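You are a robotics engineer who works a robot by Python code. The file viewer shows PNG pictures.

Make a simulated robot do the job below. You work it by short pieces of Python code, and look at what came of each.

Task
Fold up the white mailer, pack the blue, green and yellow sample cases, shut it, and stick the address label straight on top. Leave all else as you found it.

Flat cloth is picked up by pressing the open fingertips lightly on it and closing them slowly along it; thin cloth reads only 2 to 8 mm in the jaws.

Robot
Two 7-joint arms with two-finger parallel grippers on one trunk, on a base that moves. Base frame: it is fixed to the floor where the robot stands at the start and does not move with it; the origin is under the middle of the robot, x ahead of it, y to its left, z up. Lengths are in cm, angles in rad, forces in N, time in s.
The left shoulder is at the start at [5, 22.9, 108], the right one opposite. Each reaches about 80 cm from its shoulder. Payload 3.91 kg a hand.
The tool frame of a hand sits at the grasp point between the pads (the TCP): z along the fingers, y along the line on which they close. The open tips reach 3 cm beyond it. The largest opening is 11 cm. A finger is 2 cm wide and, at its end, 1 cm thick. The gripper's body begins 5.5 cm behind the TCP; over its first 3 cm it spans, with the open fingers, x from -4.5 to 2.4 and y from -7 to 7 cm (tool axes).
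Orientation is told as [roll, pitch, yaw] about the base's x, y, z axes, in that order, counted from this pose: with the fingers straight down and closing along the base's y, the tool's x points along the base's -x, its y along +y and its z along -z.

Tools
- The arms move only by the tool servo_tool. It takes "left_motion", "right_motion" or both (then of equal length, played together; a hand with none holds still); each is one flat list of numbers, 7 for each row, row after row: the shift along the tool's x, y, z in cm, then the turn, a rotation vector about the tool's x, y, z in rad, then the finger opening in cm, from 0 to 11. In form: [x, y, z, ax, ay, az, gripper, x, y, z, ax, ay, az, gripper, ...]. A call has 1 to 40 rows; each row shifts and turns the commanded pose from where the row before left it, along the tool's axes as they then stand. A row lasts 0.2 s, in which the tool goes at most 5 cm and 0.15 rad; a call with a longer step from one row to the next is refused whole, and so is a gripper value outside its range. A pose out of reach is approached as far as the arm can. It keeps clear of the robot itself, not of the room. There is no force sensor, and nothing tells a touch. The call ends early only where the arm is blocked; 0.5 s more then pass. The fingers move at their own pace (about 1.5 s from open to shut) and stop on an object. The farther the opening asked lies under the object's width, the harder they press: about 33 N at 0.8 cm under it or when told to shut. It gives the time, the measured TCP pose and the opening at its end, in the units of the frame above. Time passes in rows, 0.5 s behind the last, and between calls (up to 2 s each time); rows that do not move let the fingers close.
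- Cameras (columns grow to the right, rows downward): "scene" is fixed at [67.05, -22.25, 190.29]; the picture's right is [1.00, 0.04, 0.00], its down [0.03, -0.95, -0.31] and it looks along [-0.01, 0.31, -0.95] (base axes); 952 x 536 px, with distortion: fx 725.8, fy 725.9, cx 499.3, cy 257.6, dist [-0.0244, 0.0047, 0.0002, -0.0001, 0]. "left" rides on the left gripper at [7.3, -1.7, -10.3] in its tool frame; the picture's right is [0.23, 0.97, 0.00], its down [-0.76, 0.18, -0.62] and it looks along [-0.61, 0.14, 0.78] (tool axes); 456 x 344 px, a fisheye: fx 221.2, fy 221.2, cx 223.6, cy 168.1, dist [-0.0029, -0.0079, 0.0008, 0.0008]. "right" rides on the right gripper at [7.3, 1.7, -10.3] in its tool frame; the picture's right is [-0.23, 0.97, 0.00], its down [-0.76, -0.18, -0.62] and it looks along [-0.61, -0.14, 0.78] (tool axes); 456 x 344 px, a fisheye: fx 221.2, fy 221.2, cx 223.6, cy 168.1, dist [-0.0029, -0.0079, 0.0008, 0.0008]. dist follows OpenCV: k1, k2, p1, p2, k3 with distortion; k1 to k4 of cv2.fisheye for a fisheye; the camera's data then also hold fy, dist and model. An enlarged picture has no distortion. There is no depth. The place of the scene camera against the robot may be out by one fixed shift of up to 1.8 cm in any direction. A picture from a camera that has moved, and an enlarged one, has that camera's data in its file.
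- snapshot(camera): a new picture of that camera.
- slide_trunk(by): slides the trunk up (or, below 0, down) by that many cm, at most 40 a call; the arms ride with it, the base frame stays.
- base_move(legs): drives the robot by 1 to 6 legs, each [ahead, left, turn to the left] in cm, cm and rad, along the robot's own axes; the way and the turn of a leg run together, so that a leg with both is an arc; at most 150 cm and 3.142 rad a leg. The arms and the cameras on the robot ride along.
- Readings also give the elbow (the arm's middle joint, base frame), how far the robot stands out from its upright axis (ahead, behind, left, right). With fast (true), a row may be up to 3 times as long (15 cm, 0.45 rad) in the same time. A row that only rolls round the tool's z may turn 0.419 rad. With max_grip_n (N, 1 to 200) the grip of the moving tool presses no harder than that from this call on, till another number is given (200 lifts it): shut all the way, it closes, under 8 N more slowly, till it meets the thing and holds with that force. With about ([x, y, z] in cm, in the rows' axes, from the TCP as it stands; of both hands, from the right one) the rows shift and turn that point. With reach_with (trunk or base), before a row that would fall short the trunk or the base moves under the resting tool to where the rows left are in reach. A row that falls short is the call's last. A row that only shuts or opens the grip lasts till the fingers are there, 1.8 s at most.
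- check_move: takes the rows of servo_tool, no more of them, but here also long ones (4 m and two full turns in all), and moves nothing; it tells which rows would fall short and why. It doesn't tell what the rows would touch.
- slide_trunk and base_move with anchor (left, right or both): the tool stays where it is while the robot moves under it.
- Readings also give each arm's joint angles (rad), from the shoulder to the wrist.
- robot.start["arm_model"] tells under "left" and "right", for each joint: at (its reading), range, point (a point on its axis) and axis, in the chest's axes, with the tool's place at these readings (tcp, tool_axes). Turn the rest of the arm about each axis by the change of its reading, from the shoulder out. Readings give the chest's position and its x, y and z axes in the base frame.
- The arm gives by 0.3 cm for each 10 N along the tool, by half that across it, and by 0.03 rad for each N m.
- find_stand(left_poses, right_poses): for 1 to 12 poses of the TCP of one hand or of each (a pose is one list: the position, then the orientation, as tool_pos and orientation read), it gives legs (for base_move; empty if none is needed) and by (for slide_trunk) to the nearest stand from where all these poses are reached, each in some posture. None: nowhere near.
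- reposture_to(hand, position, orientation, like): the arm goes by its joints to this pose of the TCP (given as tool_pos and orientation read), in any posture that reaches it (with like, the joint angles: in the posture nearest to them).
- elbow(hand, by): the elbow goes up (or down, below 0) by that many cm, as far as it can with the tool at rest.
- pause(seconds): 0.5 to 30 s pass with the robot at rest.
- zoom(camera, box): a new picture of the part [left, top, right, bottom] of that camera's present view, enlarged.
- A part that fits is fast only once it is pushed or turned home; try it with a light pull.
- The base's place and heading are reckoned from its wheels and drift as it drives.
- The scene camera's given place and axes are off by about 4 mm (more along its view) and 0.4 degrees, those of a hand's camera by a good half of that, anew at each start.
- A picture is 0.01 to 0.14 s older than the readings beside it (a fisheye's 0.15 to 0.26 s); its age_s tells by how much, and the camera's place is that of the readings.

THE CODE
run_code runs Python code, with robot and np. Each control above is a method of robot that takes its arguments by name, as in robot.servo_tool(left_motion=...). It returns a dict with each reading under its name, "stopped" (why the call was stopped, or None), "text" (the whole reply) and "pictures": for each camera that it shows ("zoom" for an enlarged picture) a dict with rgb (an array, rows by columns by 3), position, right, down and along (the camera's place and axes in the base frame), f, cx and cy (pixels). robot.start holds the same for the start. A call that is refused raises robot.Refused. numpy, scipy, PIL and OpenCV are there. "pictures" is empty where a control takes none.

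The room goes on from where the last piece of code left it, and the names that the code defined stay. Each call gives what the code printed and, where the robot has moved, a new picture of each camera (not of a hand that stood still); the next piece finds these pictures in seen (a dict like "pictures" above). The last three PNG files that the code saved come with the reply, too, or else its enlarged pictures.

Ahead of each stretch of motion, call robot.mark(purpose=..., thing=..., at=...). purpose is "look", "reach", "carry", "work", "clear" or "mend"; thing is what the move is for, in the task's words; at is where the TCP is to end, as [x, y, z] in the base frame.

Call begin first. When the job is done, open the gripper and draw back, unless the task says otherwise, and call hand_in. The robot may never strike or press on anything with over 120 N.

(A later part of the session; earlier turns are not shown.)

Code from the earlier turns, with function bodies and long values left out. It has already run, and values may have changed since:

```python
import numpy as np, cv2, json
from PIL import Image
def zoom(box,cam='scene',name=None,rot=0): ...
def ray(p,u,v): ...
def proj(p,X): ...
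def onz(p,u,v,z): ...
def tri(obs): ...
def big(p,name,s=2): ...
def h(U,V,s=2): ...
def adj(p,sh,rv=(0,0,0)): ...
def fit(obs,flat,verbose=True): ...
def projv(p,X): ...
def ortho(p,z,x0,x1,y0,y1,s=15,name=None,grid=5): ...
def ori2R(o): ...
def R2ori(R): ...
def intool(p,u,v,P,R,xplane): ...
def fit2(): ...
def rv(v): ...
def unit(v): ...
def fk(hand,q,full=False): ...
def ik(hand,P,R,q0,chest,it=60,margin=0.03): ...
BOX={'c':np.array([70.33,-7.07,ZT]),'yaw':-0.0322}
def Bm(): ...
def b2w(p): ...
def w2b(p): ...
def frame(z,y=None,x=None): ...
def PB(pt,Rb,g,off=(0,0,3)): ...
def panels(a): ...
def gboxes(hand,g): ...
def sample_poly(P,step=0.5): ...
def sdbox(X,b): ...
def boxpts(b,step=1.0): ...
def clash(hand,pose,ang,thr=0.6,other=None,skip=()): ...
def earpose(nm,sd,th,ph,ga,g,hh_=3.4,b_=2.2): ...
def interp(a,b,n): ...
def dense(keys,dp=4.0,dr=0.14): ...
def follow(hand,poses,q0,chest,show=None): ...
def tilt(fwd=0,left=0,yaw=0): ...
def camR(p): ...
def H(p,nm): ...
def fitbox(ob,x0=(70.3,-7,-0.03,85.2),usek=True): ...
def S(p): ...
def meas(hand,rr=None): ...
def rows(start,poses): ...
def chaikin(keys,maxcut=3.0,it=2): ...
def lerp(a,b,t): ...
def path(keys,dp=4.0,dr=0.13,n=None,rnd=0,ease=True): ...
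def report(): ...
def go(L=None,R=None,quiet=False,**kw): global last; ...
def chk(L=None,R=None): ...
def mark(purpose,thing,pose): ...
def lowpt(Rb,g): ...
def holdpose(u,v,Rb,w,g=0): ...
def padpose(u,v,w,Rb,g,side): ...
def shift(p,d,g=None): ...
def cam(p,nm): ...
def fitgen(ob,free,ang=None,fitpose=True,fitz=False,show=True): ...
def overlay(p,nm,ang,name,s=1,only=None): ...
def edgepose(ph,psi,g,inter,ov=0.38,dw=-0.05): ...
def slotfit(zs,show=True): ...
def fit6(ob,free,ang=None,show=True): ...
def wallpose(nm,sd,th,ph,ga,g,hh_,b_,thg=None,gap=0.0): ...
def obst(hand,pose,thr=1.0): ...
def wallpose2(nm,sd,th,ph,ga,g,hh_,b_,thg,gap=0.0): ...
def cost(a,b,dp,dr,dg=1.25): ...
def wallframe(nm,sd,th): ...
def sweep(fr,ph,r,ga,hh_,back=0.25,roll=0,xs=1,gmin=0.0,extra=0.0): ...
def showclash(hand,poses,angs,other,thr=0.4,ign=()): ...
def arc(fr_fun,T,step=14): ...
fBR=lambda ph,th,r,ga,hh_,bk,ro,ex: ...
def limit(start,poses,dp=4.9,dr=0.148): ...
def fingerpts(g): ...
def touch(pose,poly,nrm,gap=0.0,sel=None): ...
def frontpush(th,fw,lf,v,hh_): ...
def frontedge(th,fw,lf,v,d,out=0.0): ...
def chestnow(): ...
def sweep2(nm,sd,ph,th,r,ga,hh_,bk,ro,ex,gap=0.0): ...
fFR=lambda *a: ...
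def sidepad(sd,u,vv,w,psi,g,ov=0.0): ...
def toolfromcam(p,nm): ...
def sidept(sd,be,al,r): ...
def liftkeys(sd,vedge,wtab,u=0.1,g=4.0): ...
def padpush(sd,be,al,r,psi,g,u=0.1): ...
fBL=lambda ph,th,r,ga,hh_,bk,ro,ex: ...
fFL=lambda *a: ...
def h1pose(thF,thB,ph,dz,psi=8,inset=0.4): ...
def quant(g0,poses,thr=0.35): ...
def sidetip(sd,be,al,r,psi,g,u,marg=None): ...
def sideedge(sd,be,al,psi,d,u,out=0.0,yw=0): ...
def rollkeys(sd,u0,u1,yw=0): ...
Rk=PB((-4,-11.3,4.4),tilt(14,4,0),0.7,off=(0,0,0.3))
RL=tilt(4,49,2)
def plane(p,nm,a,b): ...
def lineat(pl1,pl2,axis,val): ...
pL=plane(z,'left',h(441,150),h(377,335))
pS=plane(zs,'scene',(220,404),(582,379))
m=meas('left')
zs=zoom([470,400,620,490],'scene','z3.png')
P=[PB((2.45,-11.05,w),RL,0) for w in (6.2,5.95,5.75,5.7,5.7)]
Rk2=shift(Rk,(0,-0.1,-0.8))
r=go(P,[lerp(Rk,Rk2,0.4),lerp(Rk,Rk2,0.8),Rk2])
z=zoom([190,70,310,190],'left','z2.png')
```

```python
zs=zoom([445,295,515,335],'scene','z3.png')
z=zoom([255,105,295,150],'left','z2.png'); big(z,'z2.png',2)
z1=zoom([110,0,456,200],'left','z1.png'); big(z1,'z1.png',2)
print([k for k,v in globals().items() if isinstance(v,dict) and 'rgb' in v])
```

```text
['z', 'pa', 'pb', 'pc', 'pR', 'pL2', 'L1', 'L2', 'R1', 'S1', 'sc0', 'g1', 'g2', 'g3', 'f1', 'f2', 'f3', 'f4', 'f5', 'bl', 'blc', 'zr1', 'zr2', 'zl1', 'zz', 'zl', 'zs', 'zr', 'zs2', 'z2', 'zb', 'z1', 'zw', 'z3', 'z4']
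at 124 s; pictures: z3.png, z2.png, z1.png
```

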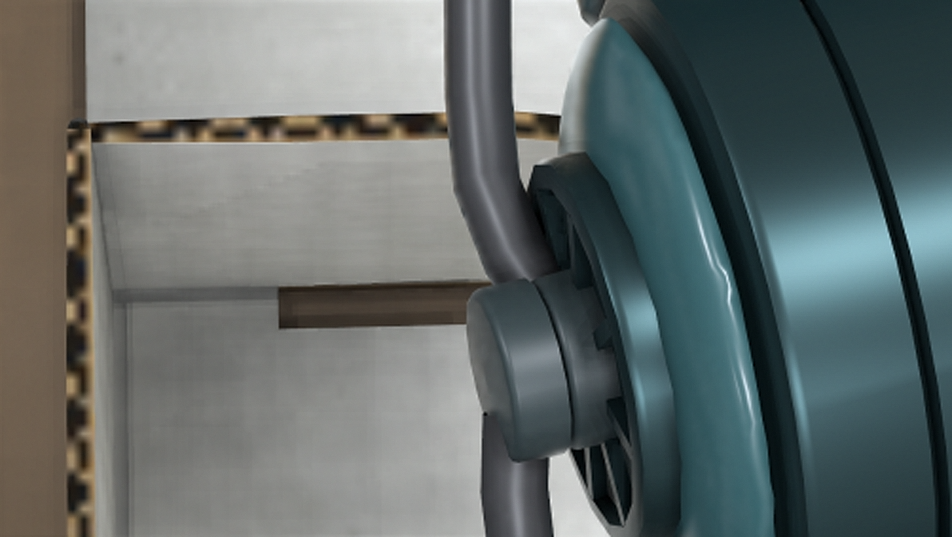

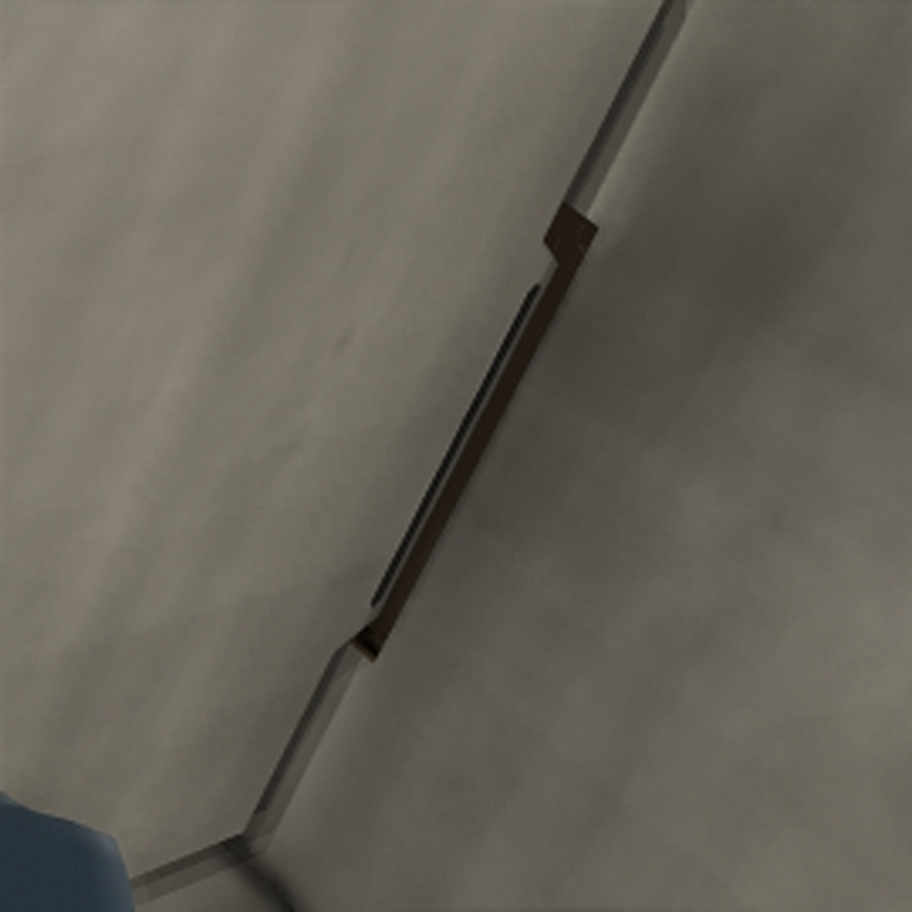

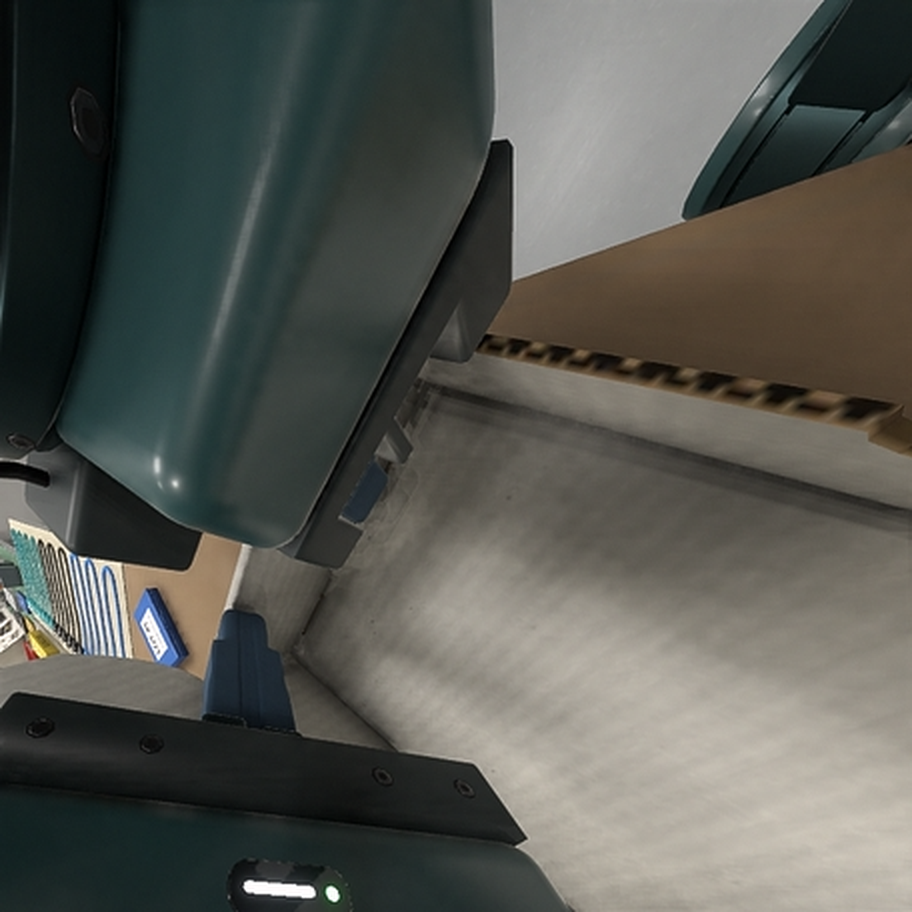

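```python
Rk3=(Rk2[0],Rk2[1],1.08)
mark('work','white mailer: let the right inner wall drop into its slots',Rk3)
r=go(None,[Rk3]*3)
print(r['text'][:80], '...', r['text'][-200:]); print('click' in r['text'].lower())
z=zoom([185,85,275,175],'right','z1.png'); big(z,'z1.png',2)
z=zoom([255,105,295,150],'left','z2.png'); big(z,'z2.png',2)
```

```text
left tip(box) [  2.87 -10.88   6.79] err(box) [0.4  0.19 1.05] rot err [-13.  -7.   5.] g 0.01 q [ 1.23  0.44 -1.56  1.7  -1.74  0.62 -1.81]
right tip(box) [ -3.31 -11.6    1.59] err(box) [ 0.02 -0.03  0.6 ] rot err [ 7. -4. -3.] g 1.19 q [ 1.19  0.67 -1.55  2.11 -2.2   1.54 -1.78]
t 125.1 stopped None chest [26.54, -9.07, 119.21]
time: 125.1
left_tool_pos: [71.76, -17.25, 93.82]
left_orientation: [-0.87, -0.0 ... t x, y, heading: [26.42, -9.24, -0.007]
stands out: [49.0, 29.5, 39.9, 46.2]
chest position: [26.54, -9.07, 119.21]
chest axes: [[1.0, -0.0055, 0.0014], [0.0055, 1.0, -0.0005], [-0.0014, 0.0005, 1.0]]
False
at 125 s; pictures: scene, z1.png, z2.png
```

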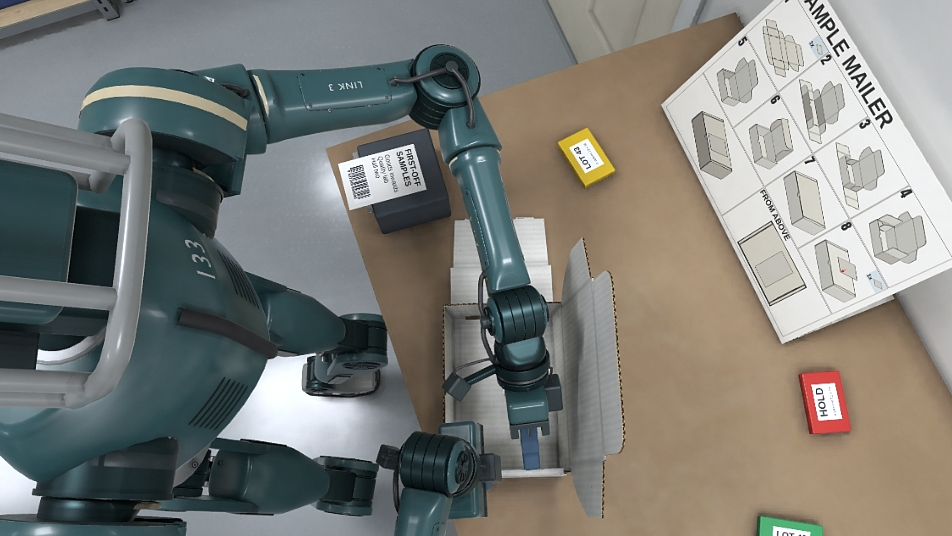

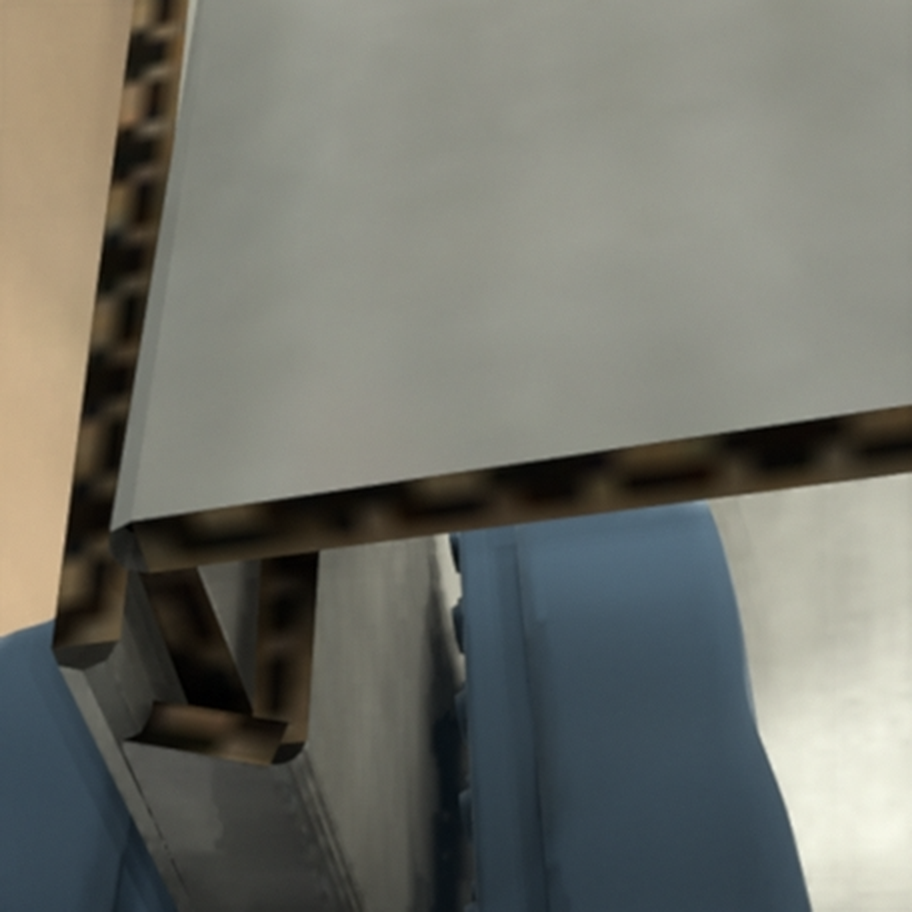

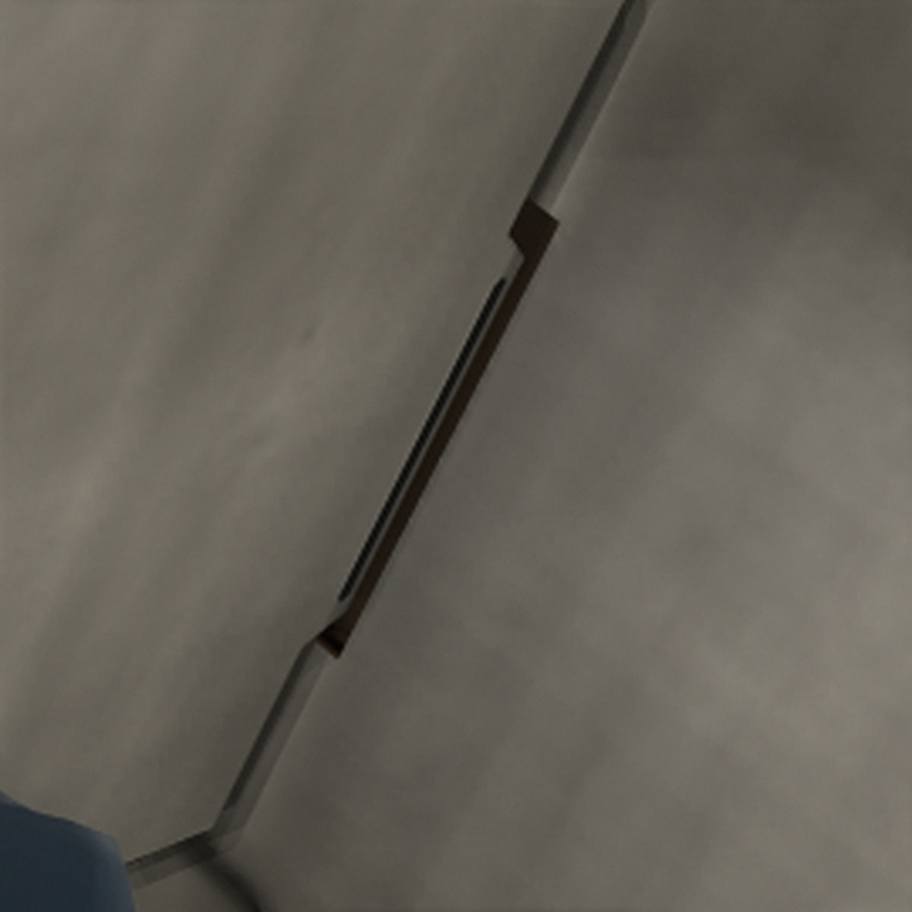

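```python
im=Image.fromarray(z['rgb']).resize((1824,1824),Image.BICUBIC)
a=np.array(im).astype(float); a=np.clip((a-10)*2.0,0,255).astype(np.uint8)
Image.fromarray(a[340:640,930:1200]).resize((810,900),Image.BICUBIC).save('z1.png')
Image.fromarray(a[1130:1400,570:800]).resize((690,810),Image.BICUBIC).save('z2.png')
print(w2b(cam(z,'left')['position']), z['f'])
```

```text
[-5.2  -2.36 16.86] 1701.1
at 125 s; pictures: z1.png, z2.png
```

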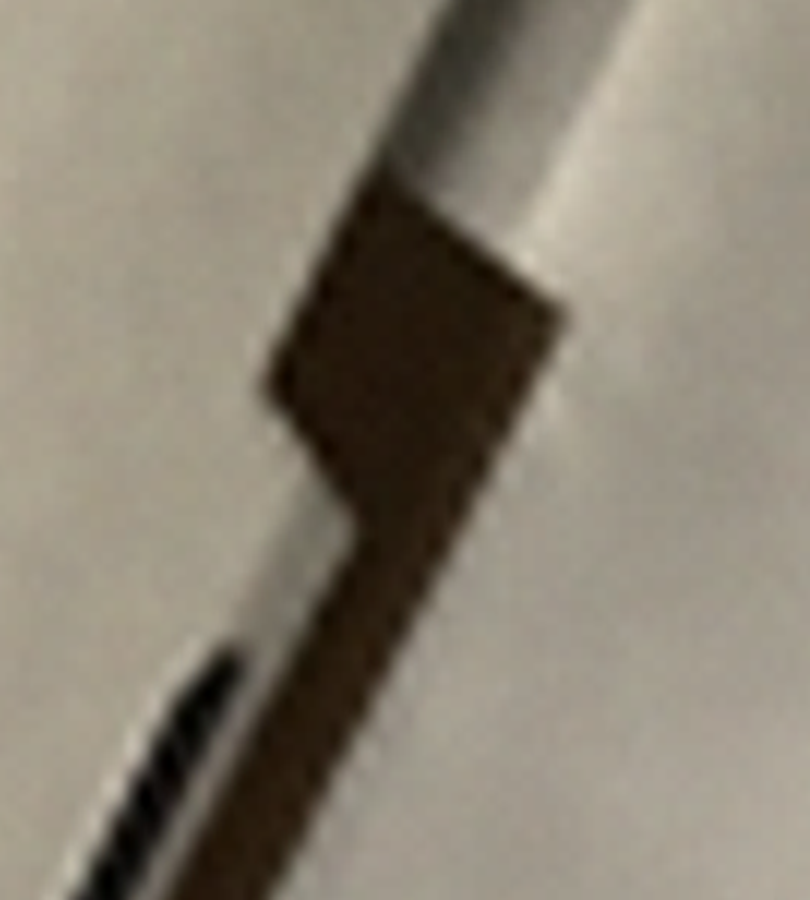

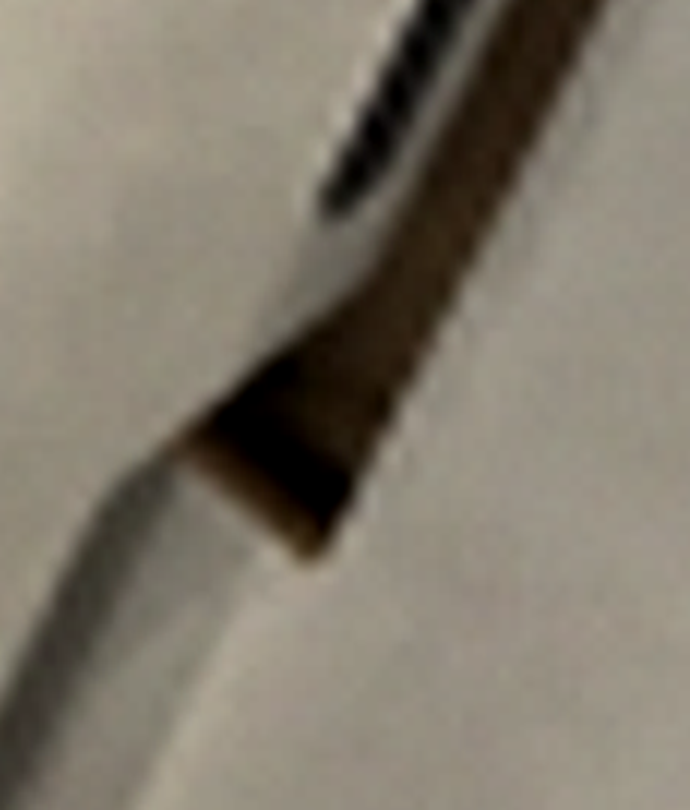

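```python
q=cam(z,'left')
def px(X,Y,x0,y0): return ((x0+(X+.5)/3)/4-.5,(y0+(Y+.5)/3)/4-.5)
def onw(uv,w):
    o,d=ray(q,*uv); o=w2b(o); d=Bm().T@d; return o+d*(w-o[2])/d[2]
sn=onw(px(573,312,930,340),0.19); sf=onw(px(312,572,570,1130),0.19); print(sn,sf)
e=unit(sf-sn); nn=np.cross([0,0,1],e); mid=(sn+sf)/2
for nm,a_,b_ in [('tip',px(360,525,930,340),px(378,272,570,1130)),('root',px(260,390,930,340),px(112,500,570,1130)),('barb',px(235,645,930,340),px(330,222,570,1130))]:
    for w in (0.0,0.2,0.4,0.6):
        A_,B_=onw(a_,w),onw(b_,w); print(nm,w,'du %.3f'%(((A_+B_)/2-mid)@e),'dv %.3f'%(((A_+B_)/2-mid)@nn),'len %.2f'%np.linalg.norm(A_-B_))
```

```text
[  2.24 -11.28   0.19] [  5.35 -11.41   0.19]
tip 0.0 du 0.090 dv -0.192 len 2.53
tip 0.2 du -0.022 dv -0.088 len 2.50
tip 0.4 du -0.134 dv 0.016 len 2.47
tip 0.6 du -0.247 dv 0.121 len 2.44
root 0.0 du 0.275 dv -0.352 len 2.99
root 0.2 du 0.161 dv -0.245 len 2.96
root 0.4 du 0.046 dv -0.139 len 2.92
root 0.6 du -0.068 dv -0.033 len 2.89
barb 0.0 du 0.172 dv -0.261 len 2.34
barb 0.2 du 0.058 dv -0.156 len 2.32
barb 0.4 du -0.055 dv -0.051 len 2.29
barb 0.6 du -0.168 dv 0.054 len 2.26
at 125 s; pictures: none, as the robot has not moved
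```

```python
zs=zoom([450,205,550,245],'scene','z3.png')
names=['pa','pb','pc','pR','pL2','L1','L2','R1','S1','g1','g2','g3','f1','f2','f3','f4','f5','bl','blc','zr1','zr2','zl1','zz','zl','zr','zs2','z2','zb','zw','z3','z4']
W0=Image.new('RGB',(1800,1400))
from PIL import ImageDraw
for i,n in enumerate(names):
    im=Image.fromarray(globals()[n]['rgb']); im.thumbnail((298,230)); W0.paste(im,((i%6)*300,(i//6)*232)); ImageDraw.Draw(W0).text(((i%6)*300+3,(i//6)*232+3),n,fill=(255,0,0))
W0.save('z2.png')
print(robot.start.keys()); print(robot.start['text'][:1500] if 'text' in robot.start else '')
```

```text
dict_keys(['stopped', 'text', 'time', 'left_tool_pos', 'left_orientation', 'left_width', 'left_joint angles', 'left_elbow', 'right_tool_pos', 'right_orientation', 'right_width', 'right_joint angles', 'right_elbow', 'trunk travel left (down, up)', 'robot x, y, heading', 'stands out', 'chest position', 'chest axes', 'pictures', 'arm_model'])
time: 0.0
left_tool_pos: [50.49, 22.14, 107.29]
left_orientation: [0.0, -0.002, 0.001]
left_width: 11.0
left_joint angles: [1.934, 0.677, -1.543, 1.41, -1.325, 1.864, -2.367]
left_elbow: [28.82, 40.69, 116.99]
right_tool_pos: [38.76, -15.41, 107.4]
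right_orientation: [0.0, 0.0, 0.001]
right_width: 11.03
right_joint angles: [1.744, 0.674, -1.162, 1.881, -1.258, 2.011, -1.834]
right_elbow: [30.03, -40.74, 113.25]
trunk travel left (down, up): [-30.0, 20.3]
robot x, y, heading: [0.37, 0.16, 0.001]
stands out: [55.3, 29.5, 47.1, 47.6]
chest position: [0.12, -0.03, 107.89]
chest axes: [[1.0, 0.0, 0.0], [0.0, 1.0, 0.0], [0.0, 0.0, 1.0]]
at 125 s; pictures: z3.png, z2.png
```

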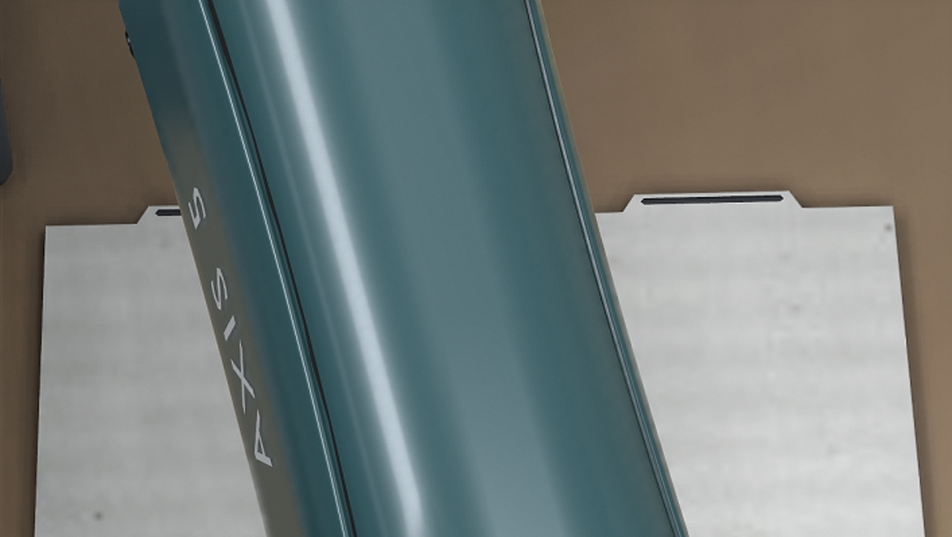

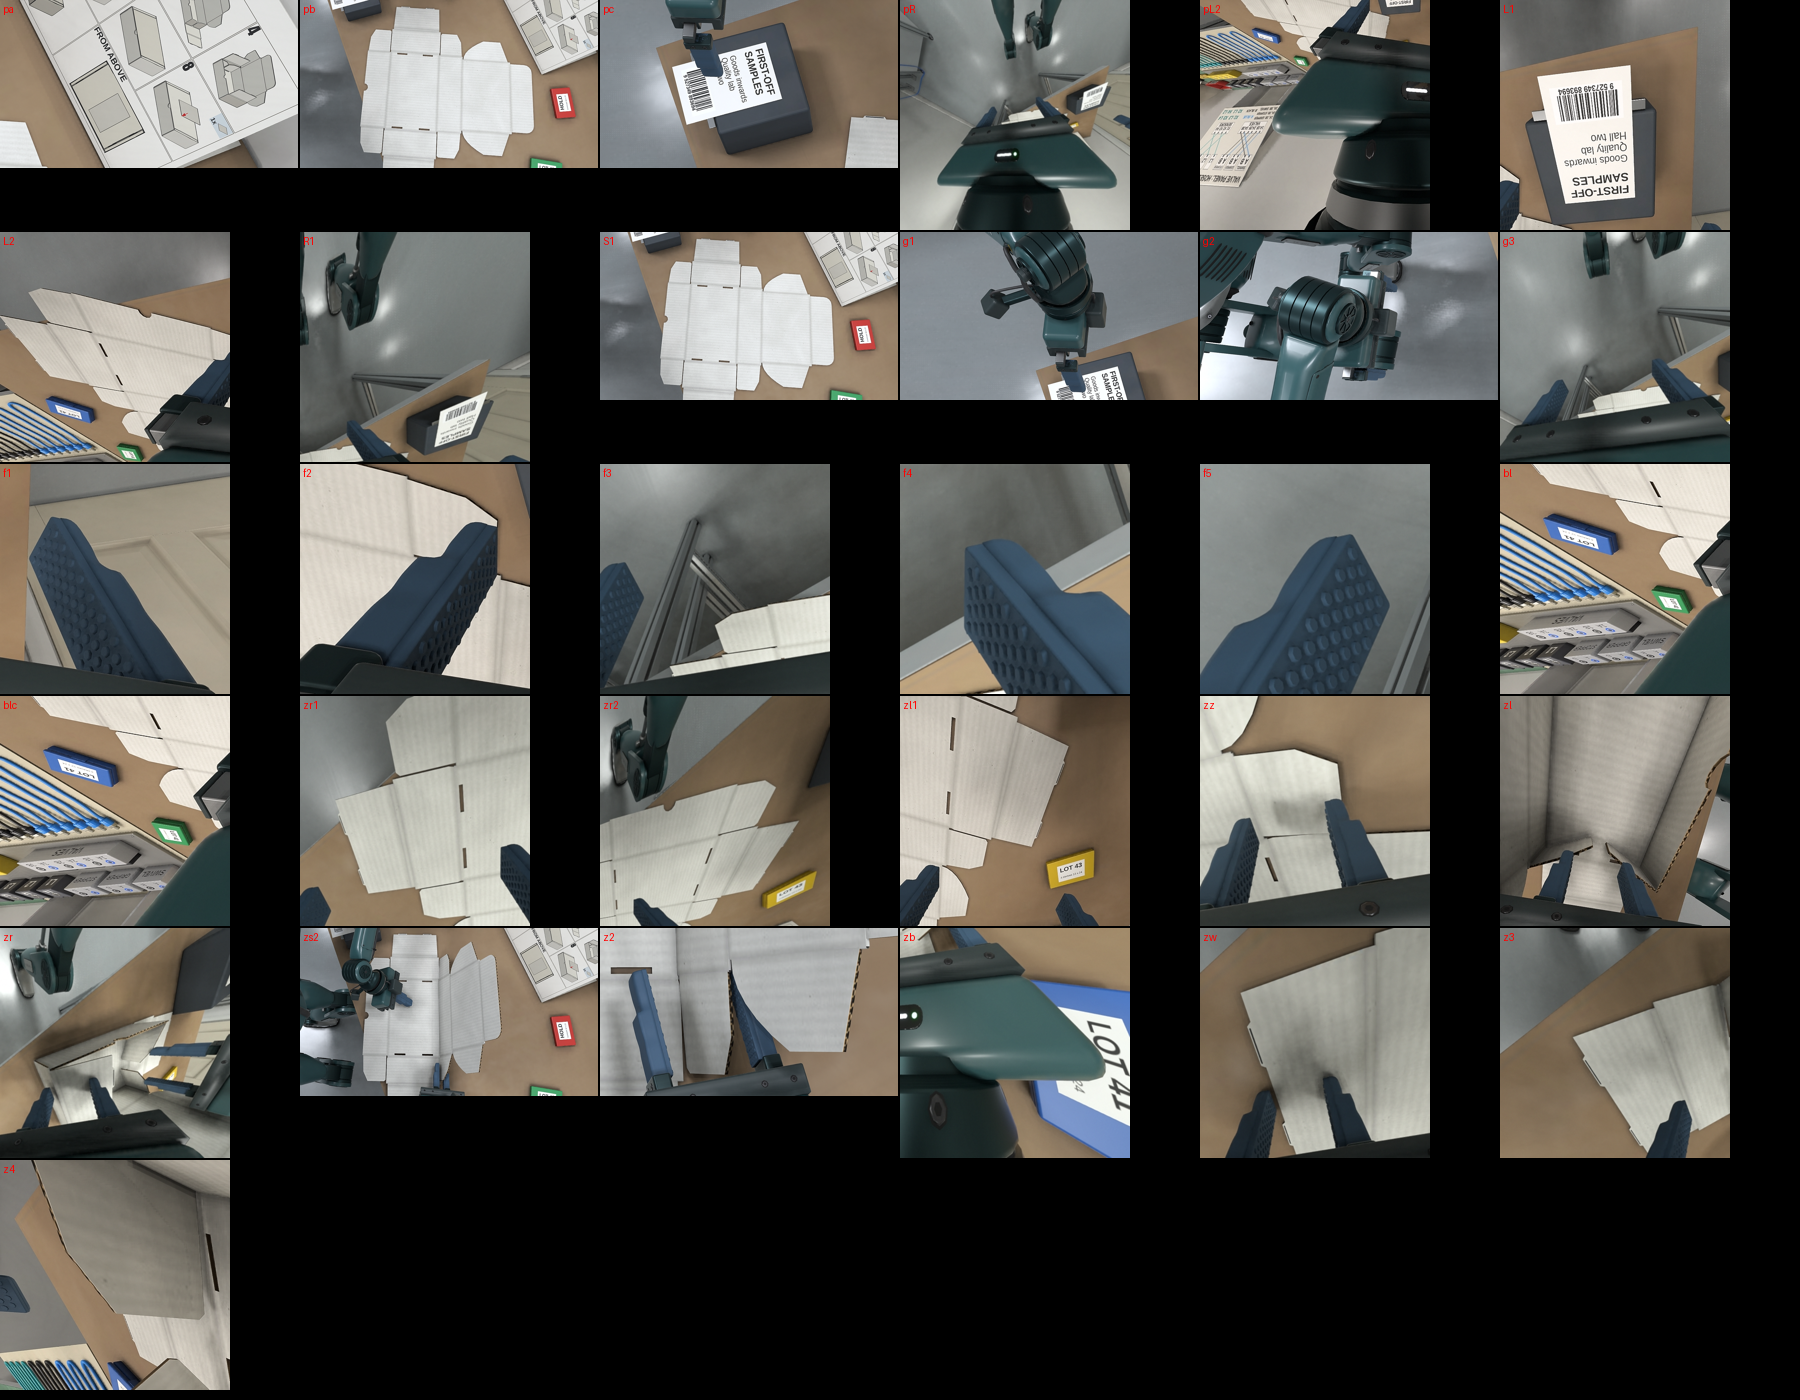

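```python
P=[PB(x,RL,0) for x in [(2.45,-11.05,6.9),(2.5,-11.2,7.8),(2.5,-11.75,8.0),(2.5,-11.8,7.5),(2.5,-11.8,6.9),(2.5,-11.8,6.4),(2.5,-11.8,6.0),(2.5,-11.8,5.75),(2.5,-11.8,5.75)]]
Rk4=shift(Rk3,(0,0,-0.65))
mark('work','white mailer: press the top of the right side wall down',P[-1])
r=go(P,[Rk3]*5+[lerp(Rk3,Rk4,t) for t in (0.25,0.5,0.75,1)])
print(r['text'][:80], '...', r['text'][-200:]); print('click' in r['text'].lower(), [k for k in r if k not in robot.start])
z=zoom([185,85,275,175],'right','z1.png'); big(z,'z1.png',2)
z=zoom([190,70,310,190],'left','z2.png'); big(z,'z2.png',2)
```

```text
left tip(box) [  2.74 -11.72   7.48] err(box) [0.23 0.14 1.66] rot err [-30.  -5.   3.] g 0.01 q [ 1.24  0.42 -1.56  1.68 -1.71  0.61 -1.81]
right tip(box) [ -3.43 -11.66   1.05] err(box) [-0.09 -0.1   0.71] rot err [ 9. -5. -3.] g 1.2 q [ 1.18  0.67 -1.56  2.1  -2.21  1.53 -1.78]
t 127.5 stopped None chest [26.28, -8.88, 119.08]
time: 127.5
left_tool_pos: [71.72, -18.06, 94.48]
left_orientation: [-0.886, -0. ... t x, y, heading: [26.42, -9.24, -0.007]
stands out: [49.0, 29.5, 39.3, 46.2]
chest position: [26.28, -8.88, 119.08]
chest axes: [[1.0, -0.0056, 0.0029], [0.0056, 1.0, -0.0007], [-0.0029, 0.0007, 1.0]]
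False ["left joints allow a turn about the tool's z of", "right joints allow a turn about the tool's z of"]
at 127 s; pictures: scene, right, left, z1.png, z2.png
```

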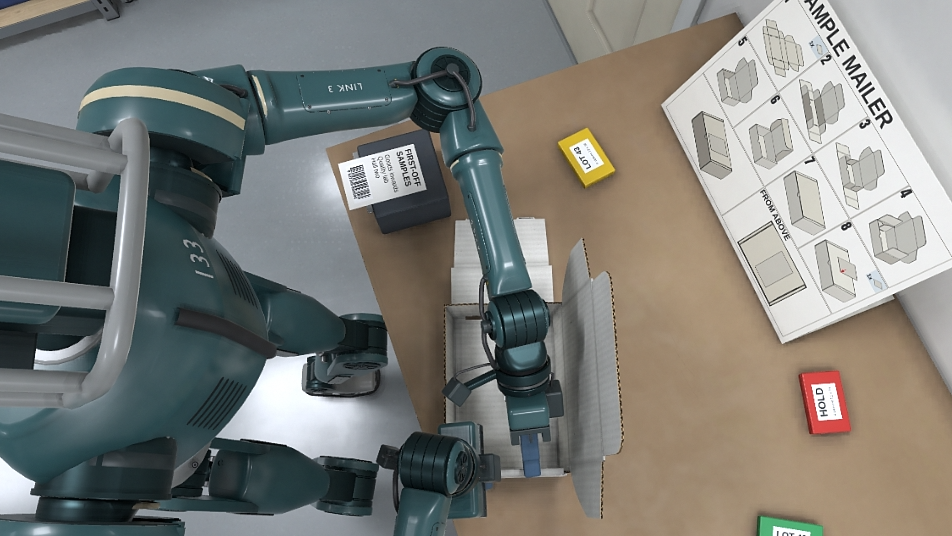

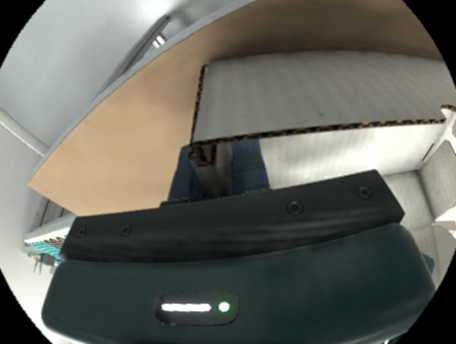

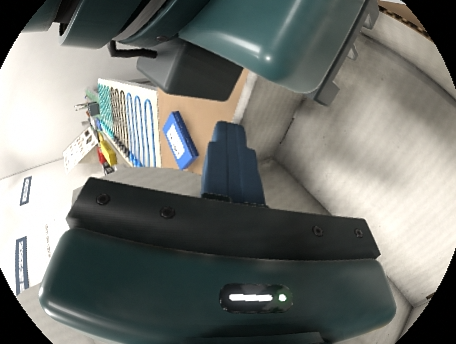

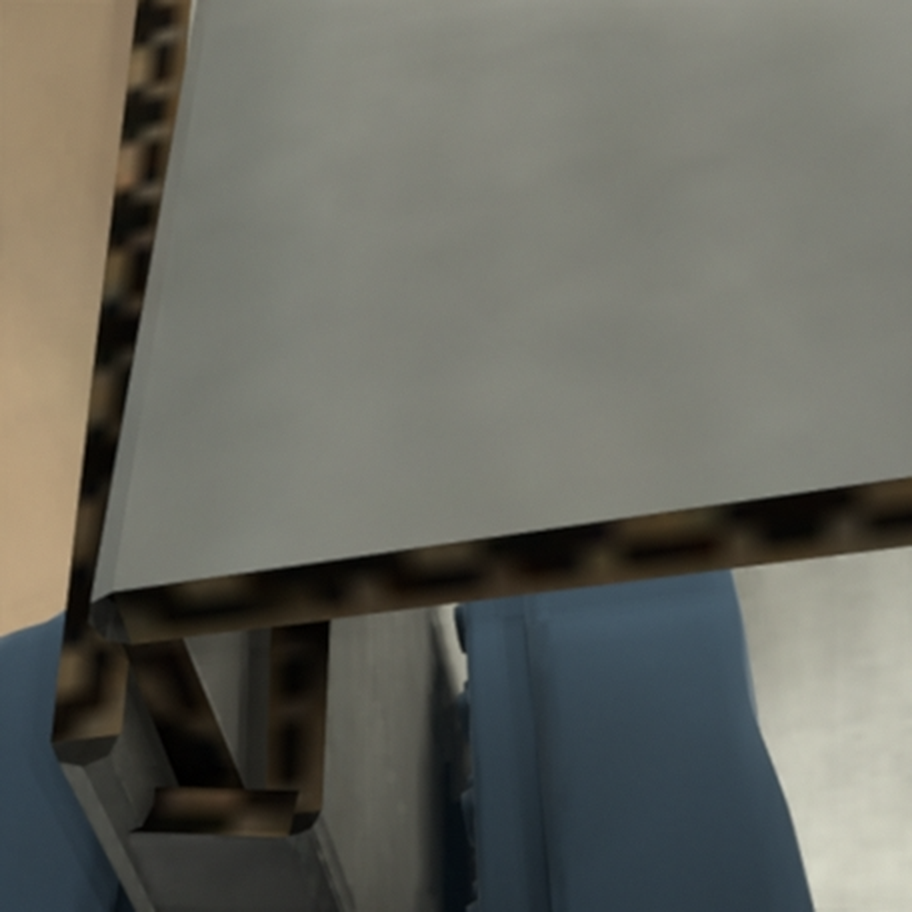

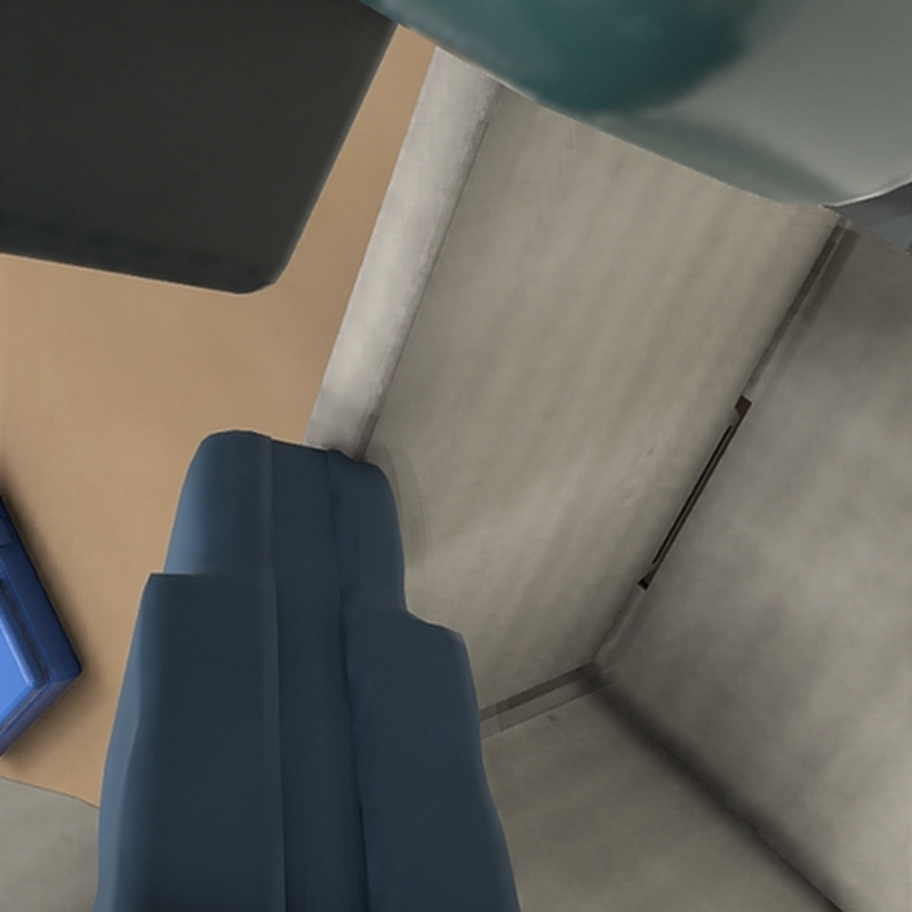

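```python
print(r['text'])
z=zoom([266,110,306,155],'left','z2.png'); big(z,'z2.png',2)
a=np.array(Image.open('z2.png')).astype(float); Image.fromarray(np.clip((a-10)*1.6,0,255).astype(np.uint8)).save('z2.png')
```

```text
time: 127.5
left_tool_pos: [71.72, -18.06, 94.48]
left_orientation: [-0.886, -0.02, 0.147]
left_width: 0.01
left_joint angles: [1.243, 0.417, -1.56, 1.684, -1.714, 0.609, -1.813]
left_elbow: [59.2, 24.37, 109.68]
right_tool_pos: [65.2, -20.81, 89.05]
right_orientation: [-0.061, -0.25, 0.103]
right_width: 1.2
right_joint angles: [1.178, 0.665, -1.56, 2.105, -2.21, 1.531, -1.785]
right_elbow: [54.83, -49.55, 109.42]
left joints allow a turn about the tool's z of: [1.222, -5.236]
right joints allow a turn about the tool's z of: [5.411, -1.571]
trunk travel left (down, up): [-41.0, 9.3]
robot x, y, heading: [26.42, -9.24, -0.007]
stands out: [49.0, 29.5, 39.3, 46.2]
chest position: [26.28, -8.88, 119.08]
chest axes: [[1.0, -0.0056, 0.0029], [0.0056, 1.0, -0.0007], [-0.0029, 0.0007, 1.0]]
at 127 s; pictures: z2.png
```

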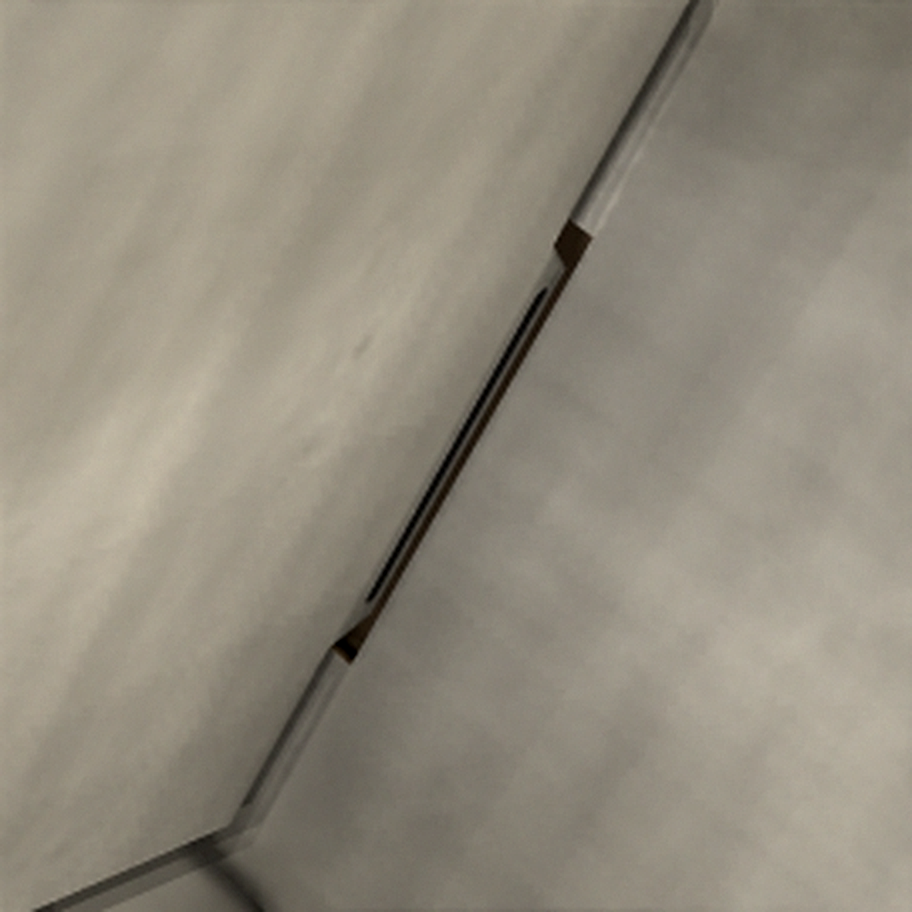

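```python
P=[PB(x,RL,0) for x in [(2.5,-11.8,5.5),(2.5,-11.8,5.3),(2.5,-11.8,5.3)]]
mark('work','white mailer: press the top of the right side wall down',P[-1])
r=go(P,None)
print(r['text'][-200:]); print('click' in r['text'].lower(), [k for k in r if k not in robot.start])
z=zoom([185,85,275,175],'right','z1.png'); big(z,'z1.png',2)
z=zoom([266,110,306,155],'left','z2.png'); big(z,'z2.png',2)
a=np.array(Image.open('z2.png')).astype(float); Image.fromarray(np.clip((a-10)*1.6,0,255).astype(np.uint8)).save('z2.png')
```

```text
left tip(box) [  2.8  -11.84   7.59] err(box) [0.29 0.04 2.2 ] rot err [-37.  -7.   0.] g 0.01 q [ 1.24  0.42 -1.56  1.68 -1.71  0.6  -1.82]
right tip(box) [ -3.3  -11.68   1.01] err(box) [ 0.03 -0.12  0.67] rot err [ 9. -4. -2.] g 1.2 q [ 1.18  0.67 -1.56  2.1  -2.21  1.53 -1.78]
t 128.2 stopped None chest [26.25, -8.85, 119.09]
bot x, y, heading: [26.42, -9.23, -0.007]
stands out: [49.0, 29.5, 39.3, 46.1]
chest position: [26.25, -8.85, 119.09]
chest axes: [[1.0, -0.0055, 0.0033], [0.0055, 1.0, -0.001], [-0.0033, 0.001, 1.0]]
False ["left joints allow a turn about the tool's z of"]
at 129 s; pictures: scene, z1.png, z2.png
```

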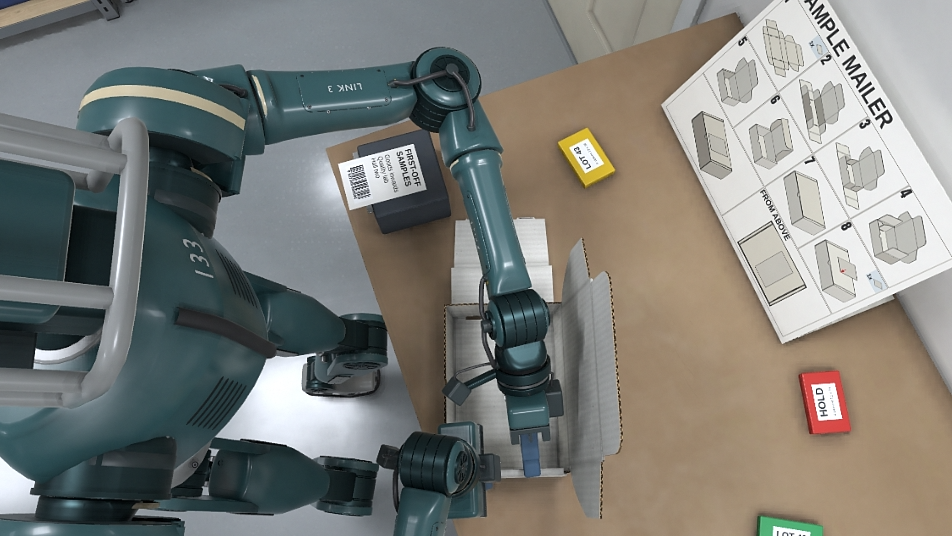

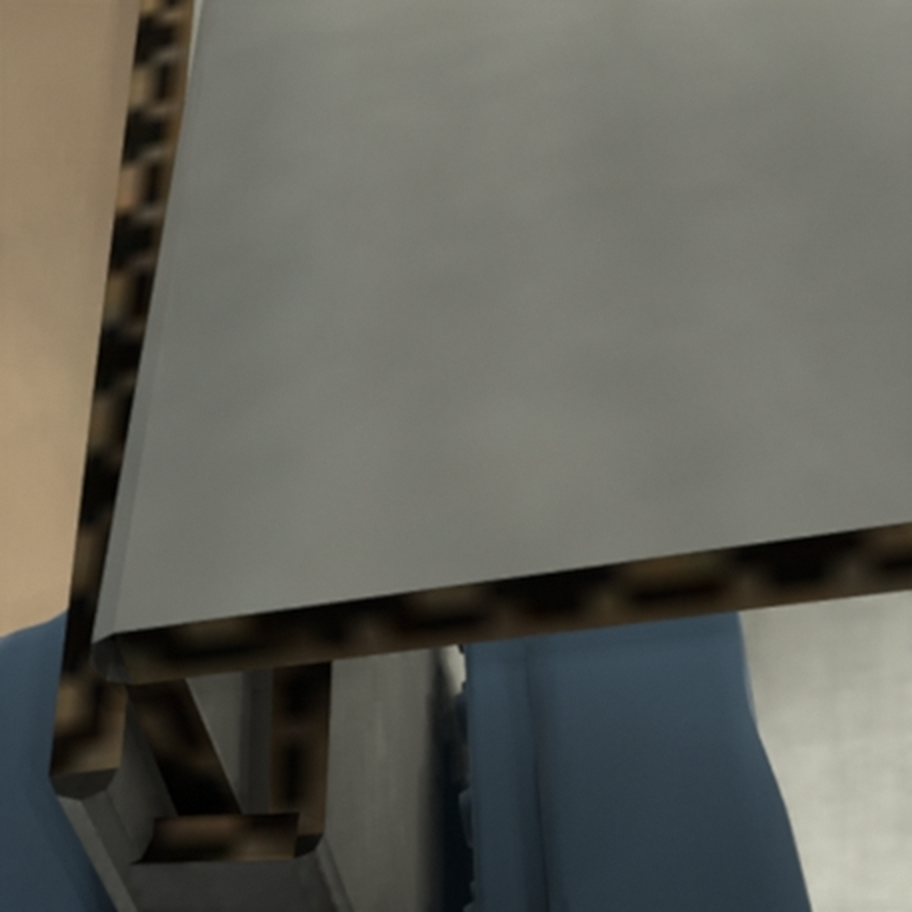

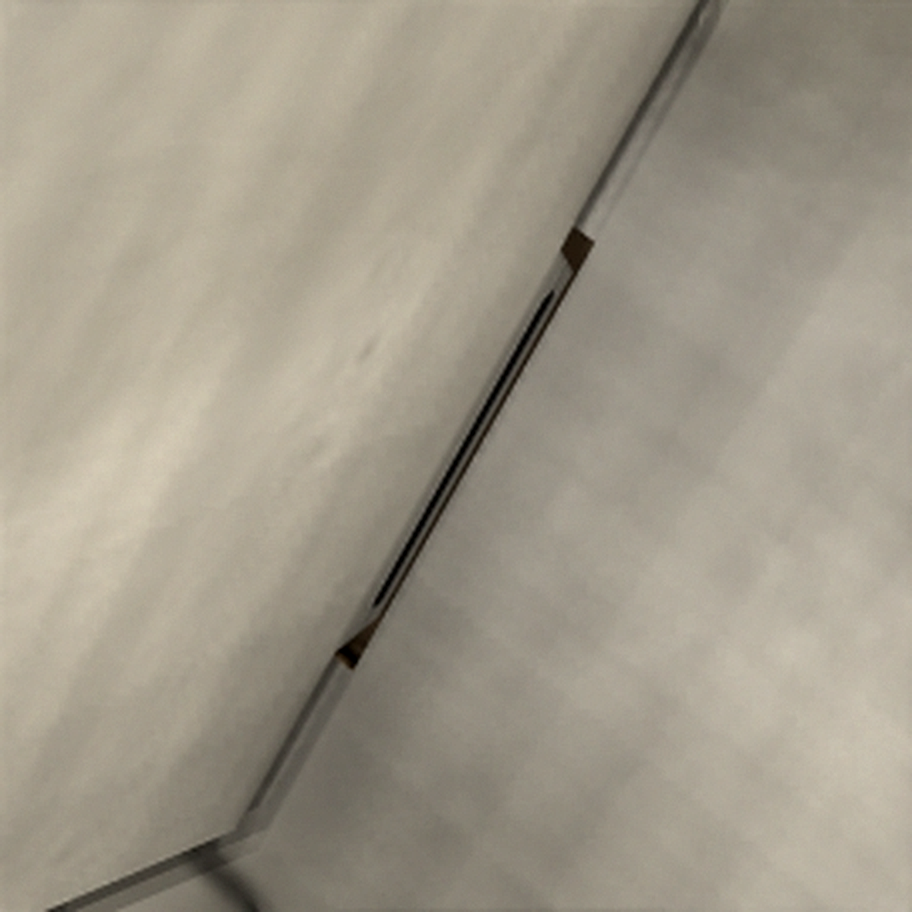

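```python
P=[PB(x,RL,0) for x in [(2.5,-11.8,5.6),(2.5,-11.8,5.95),(2.5,-11.8,6.25),(2.5,-11.8,6.25)]]
Rk5=shift(Rk4,(0,-0.55,0.2),0.7)
mark('work','white mailer: press right inner wall out against the ears',Rk5)
r=go(P,[lerp(Rk4,Rk5,0.5)[:2]+(0.7,),Rk5])
print('click' in r['text'].lower(), [k for k in r if k not in robot.start])
z=zoom([185,85,275,175],'right','z1.png'); big(z,'z1.png',2)
z=zoom([266,110,306,155],'left','z2.png'); big(z,'z2.png',2)
a=np.array(Image.open('z2.png')).astype(float); Image.fromarray(np.clip((a-10)*1.6,0,255).astype(np.uint8)).save('z2.png')
```

```text
left tip(box) [  2.81 -11.81   7.59] err(box) [0.31 0.03 1.28] rot err [-24.  -0.   1.] g 0.01 q [ 1.25  0.41 -1.56  1.69 -1.72  0.62 -1.8 ]
right tip(box) [ -3.28 -11.74   1.  ] err(box) [0.05 0.31 0.46] rot err [27. -2. -3.] g 1.04 q [ 1.18  0.68 -1.56  2.11 -2.21  1.51 -1.79]
t 129.4 stopped None chest [26.42, -8.91, 119.0]
False ["left joints allow a turn about the tool's z of", "right joints allow a turn about the tool's z of"]
at 129 s; pictures: scene, z1.png, z2.png
```

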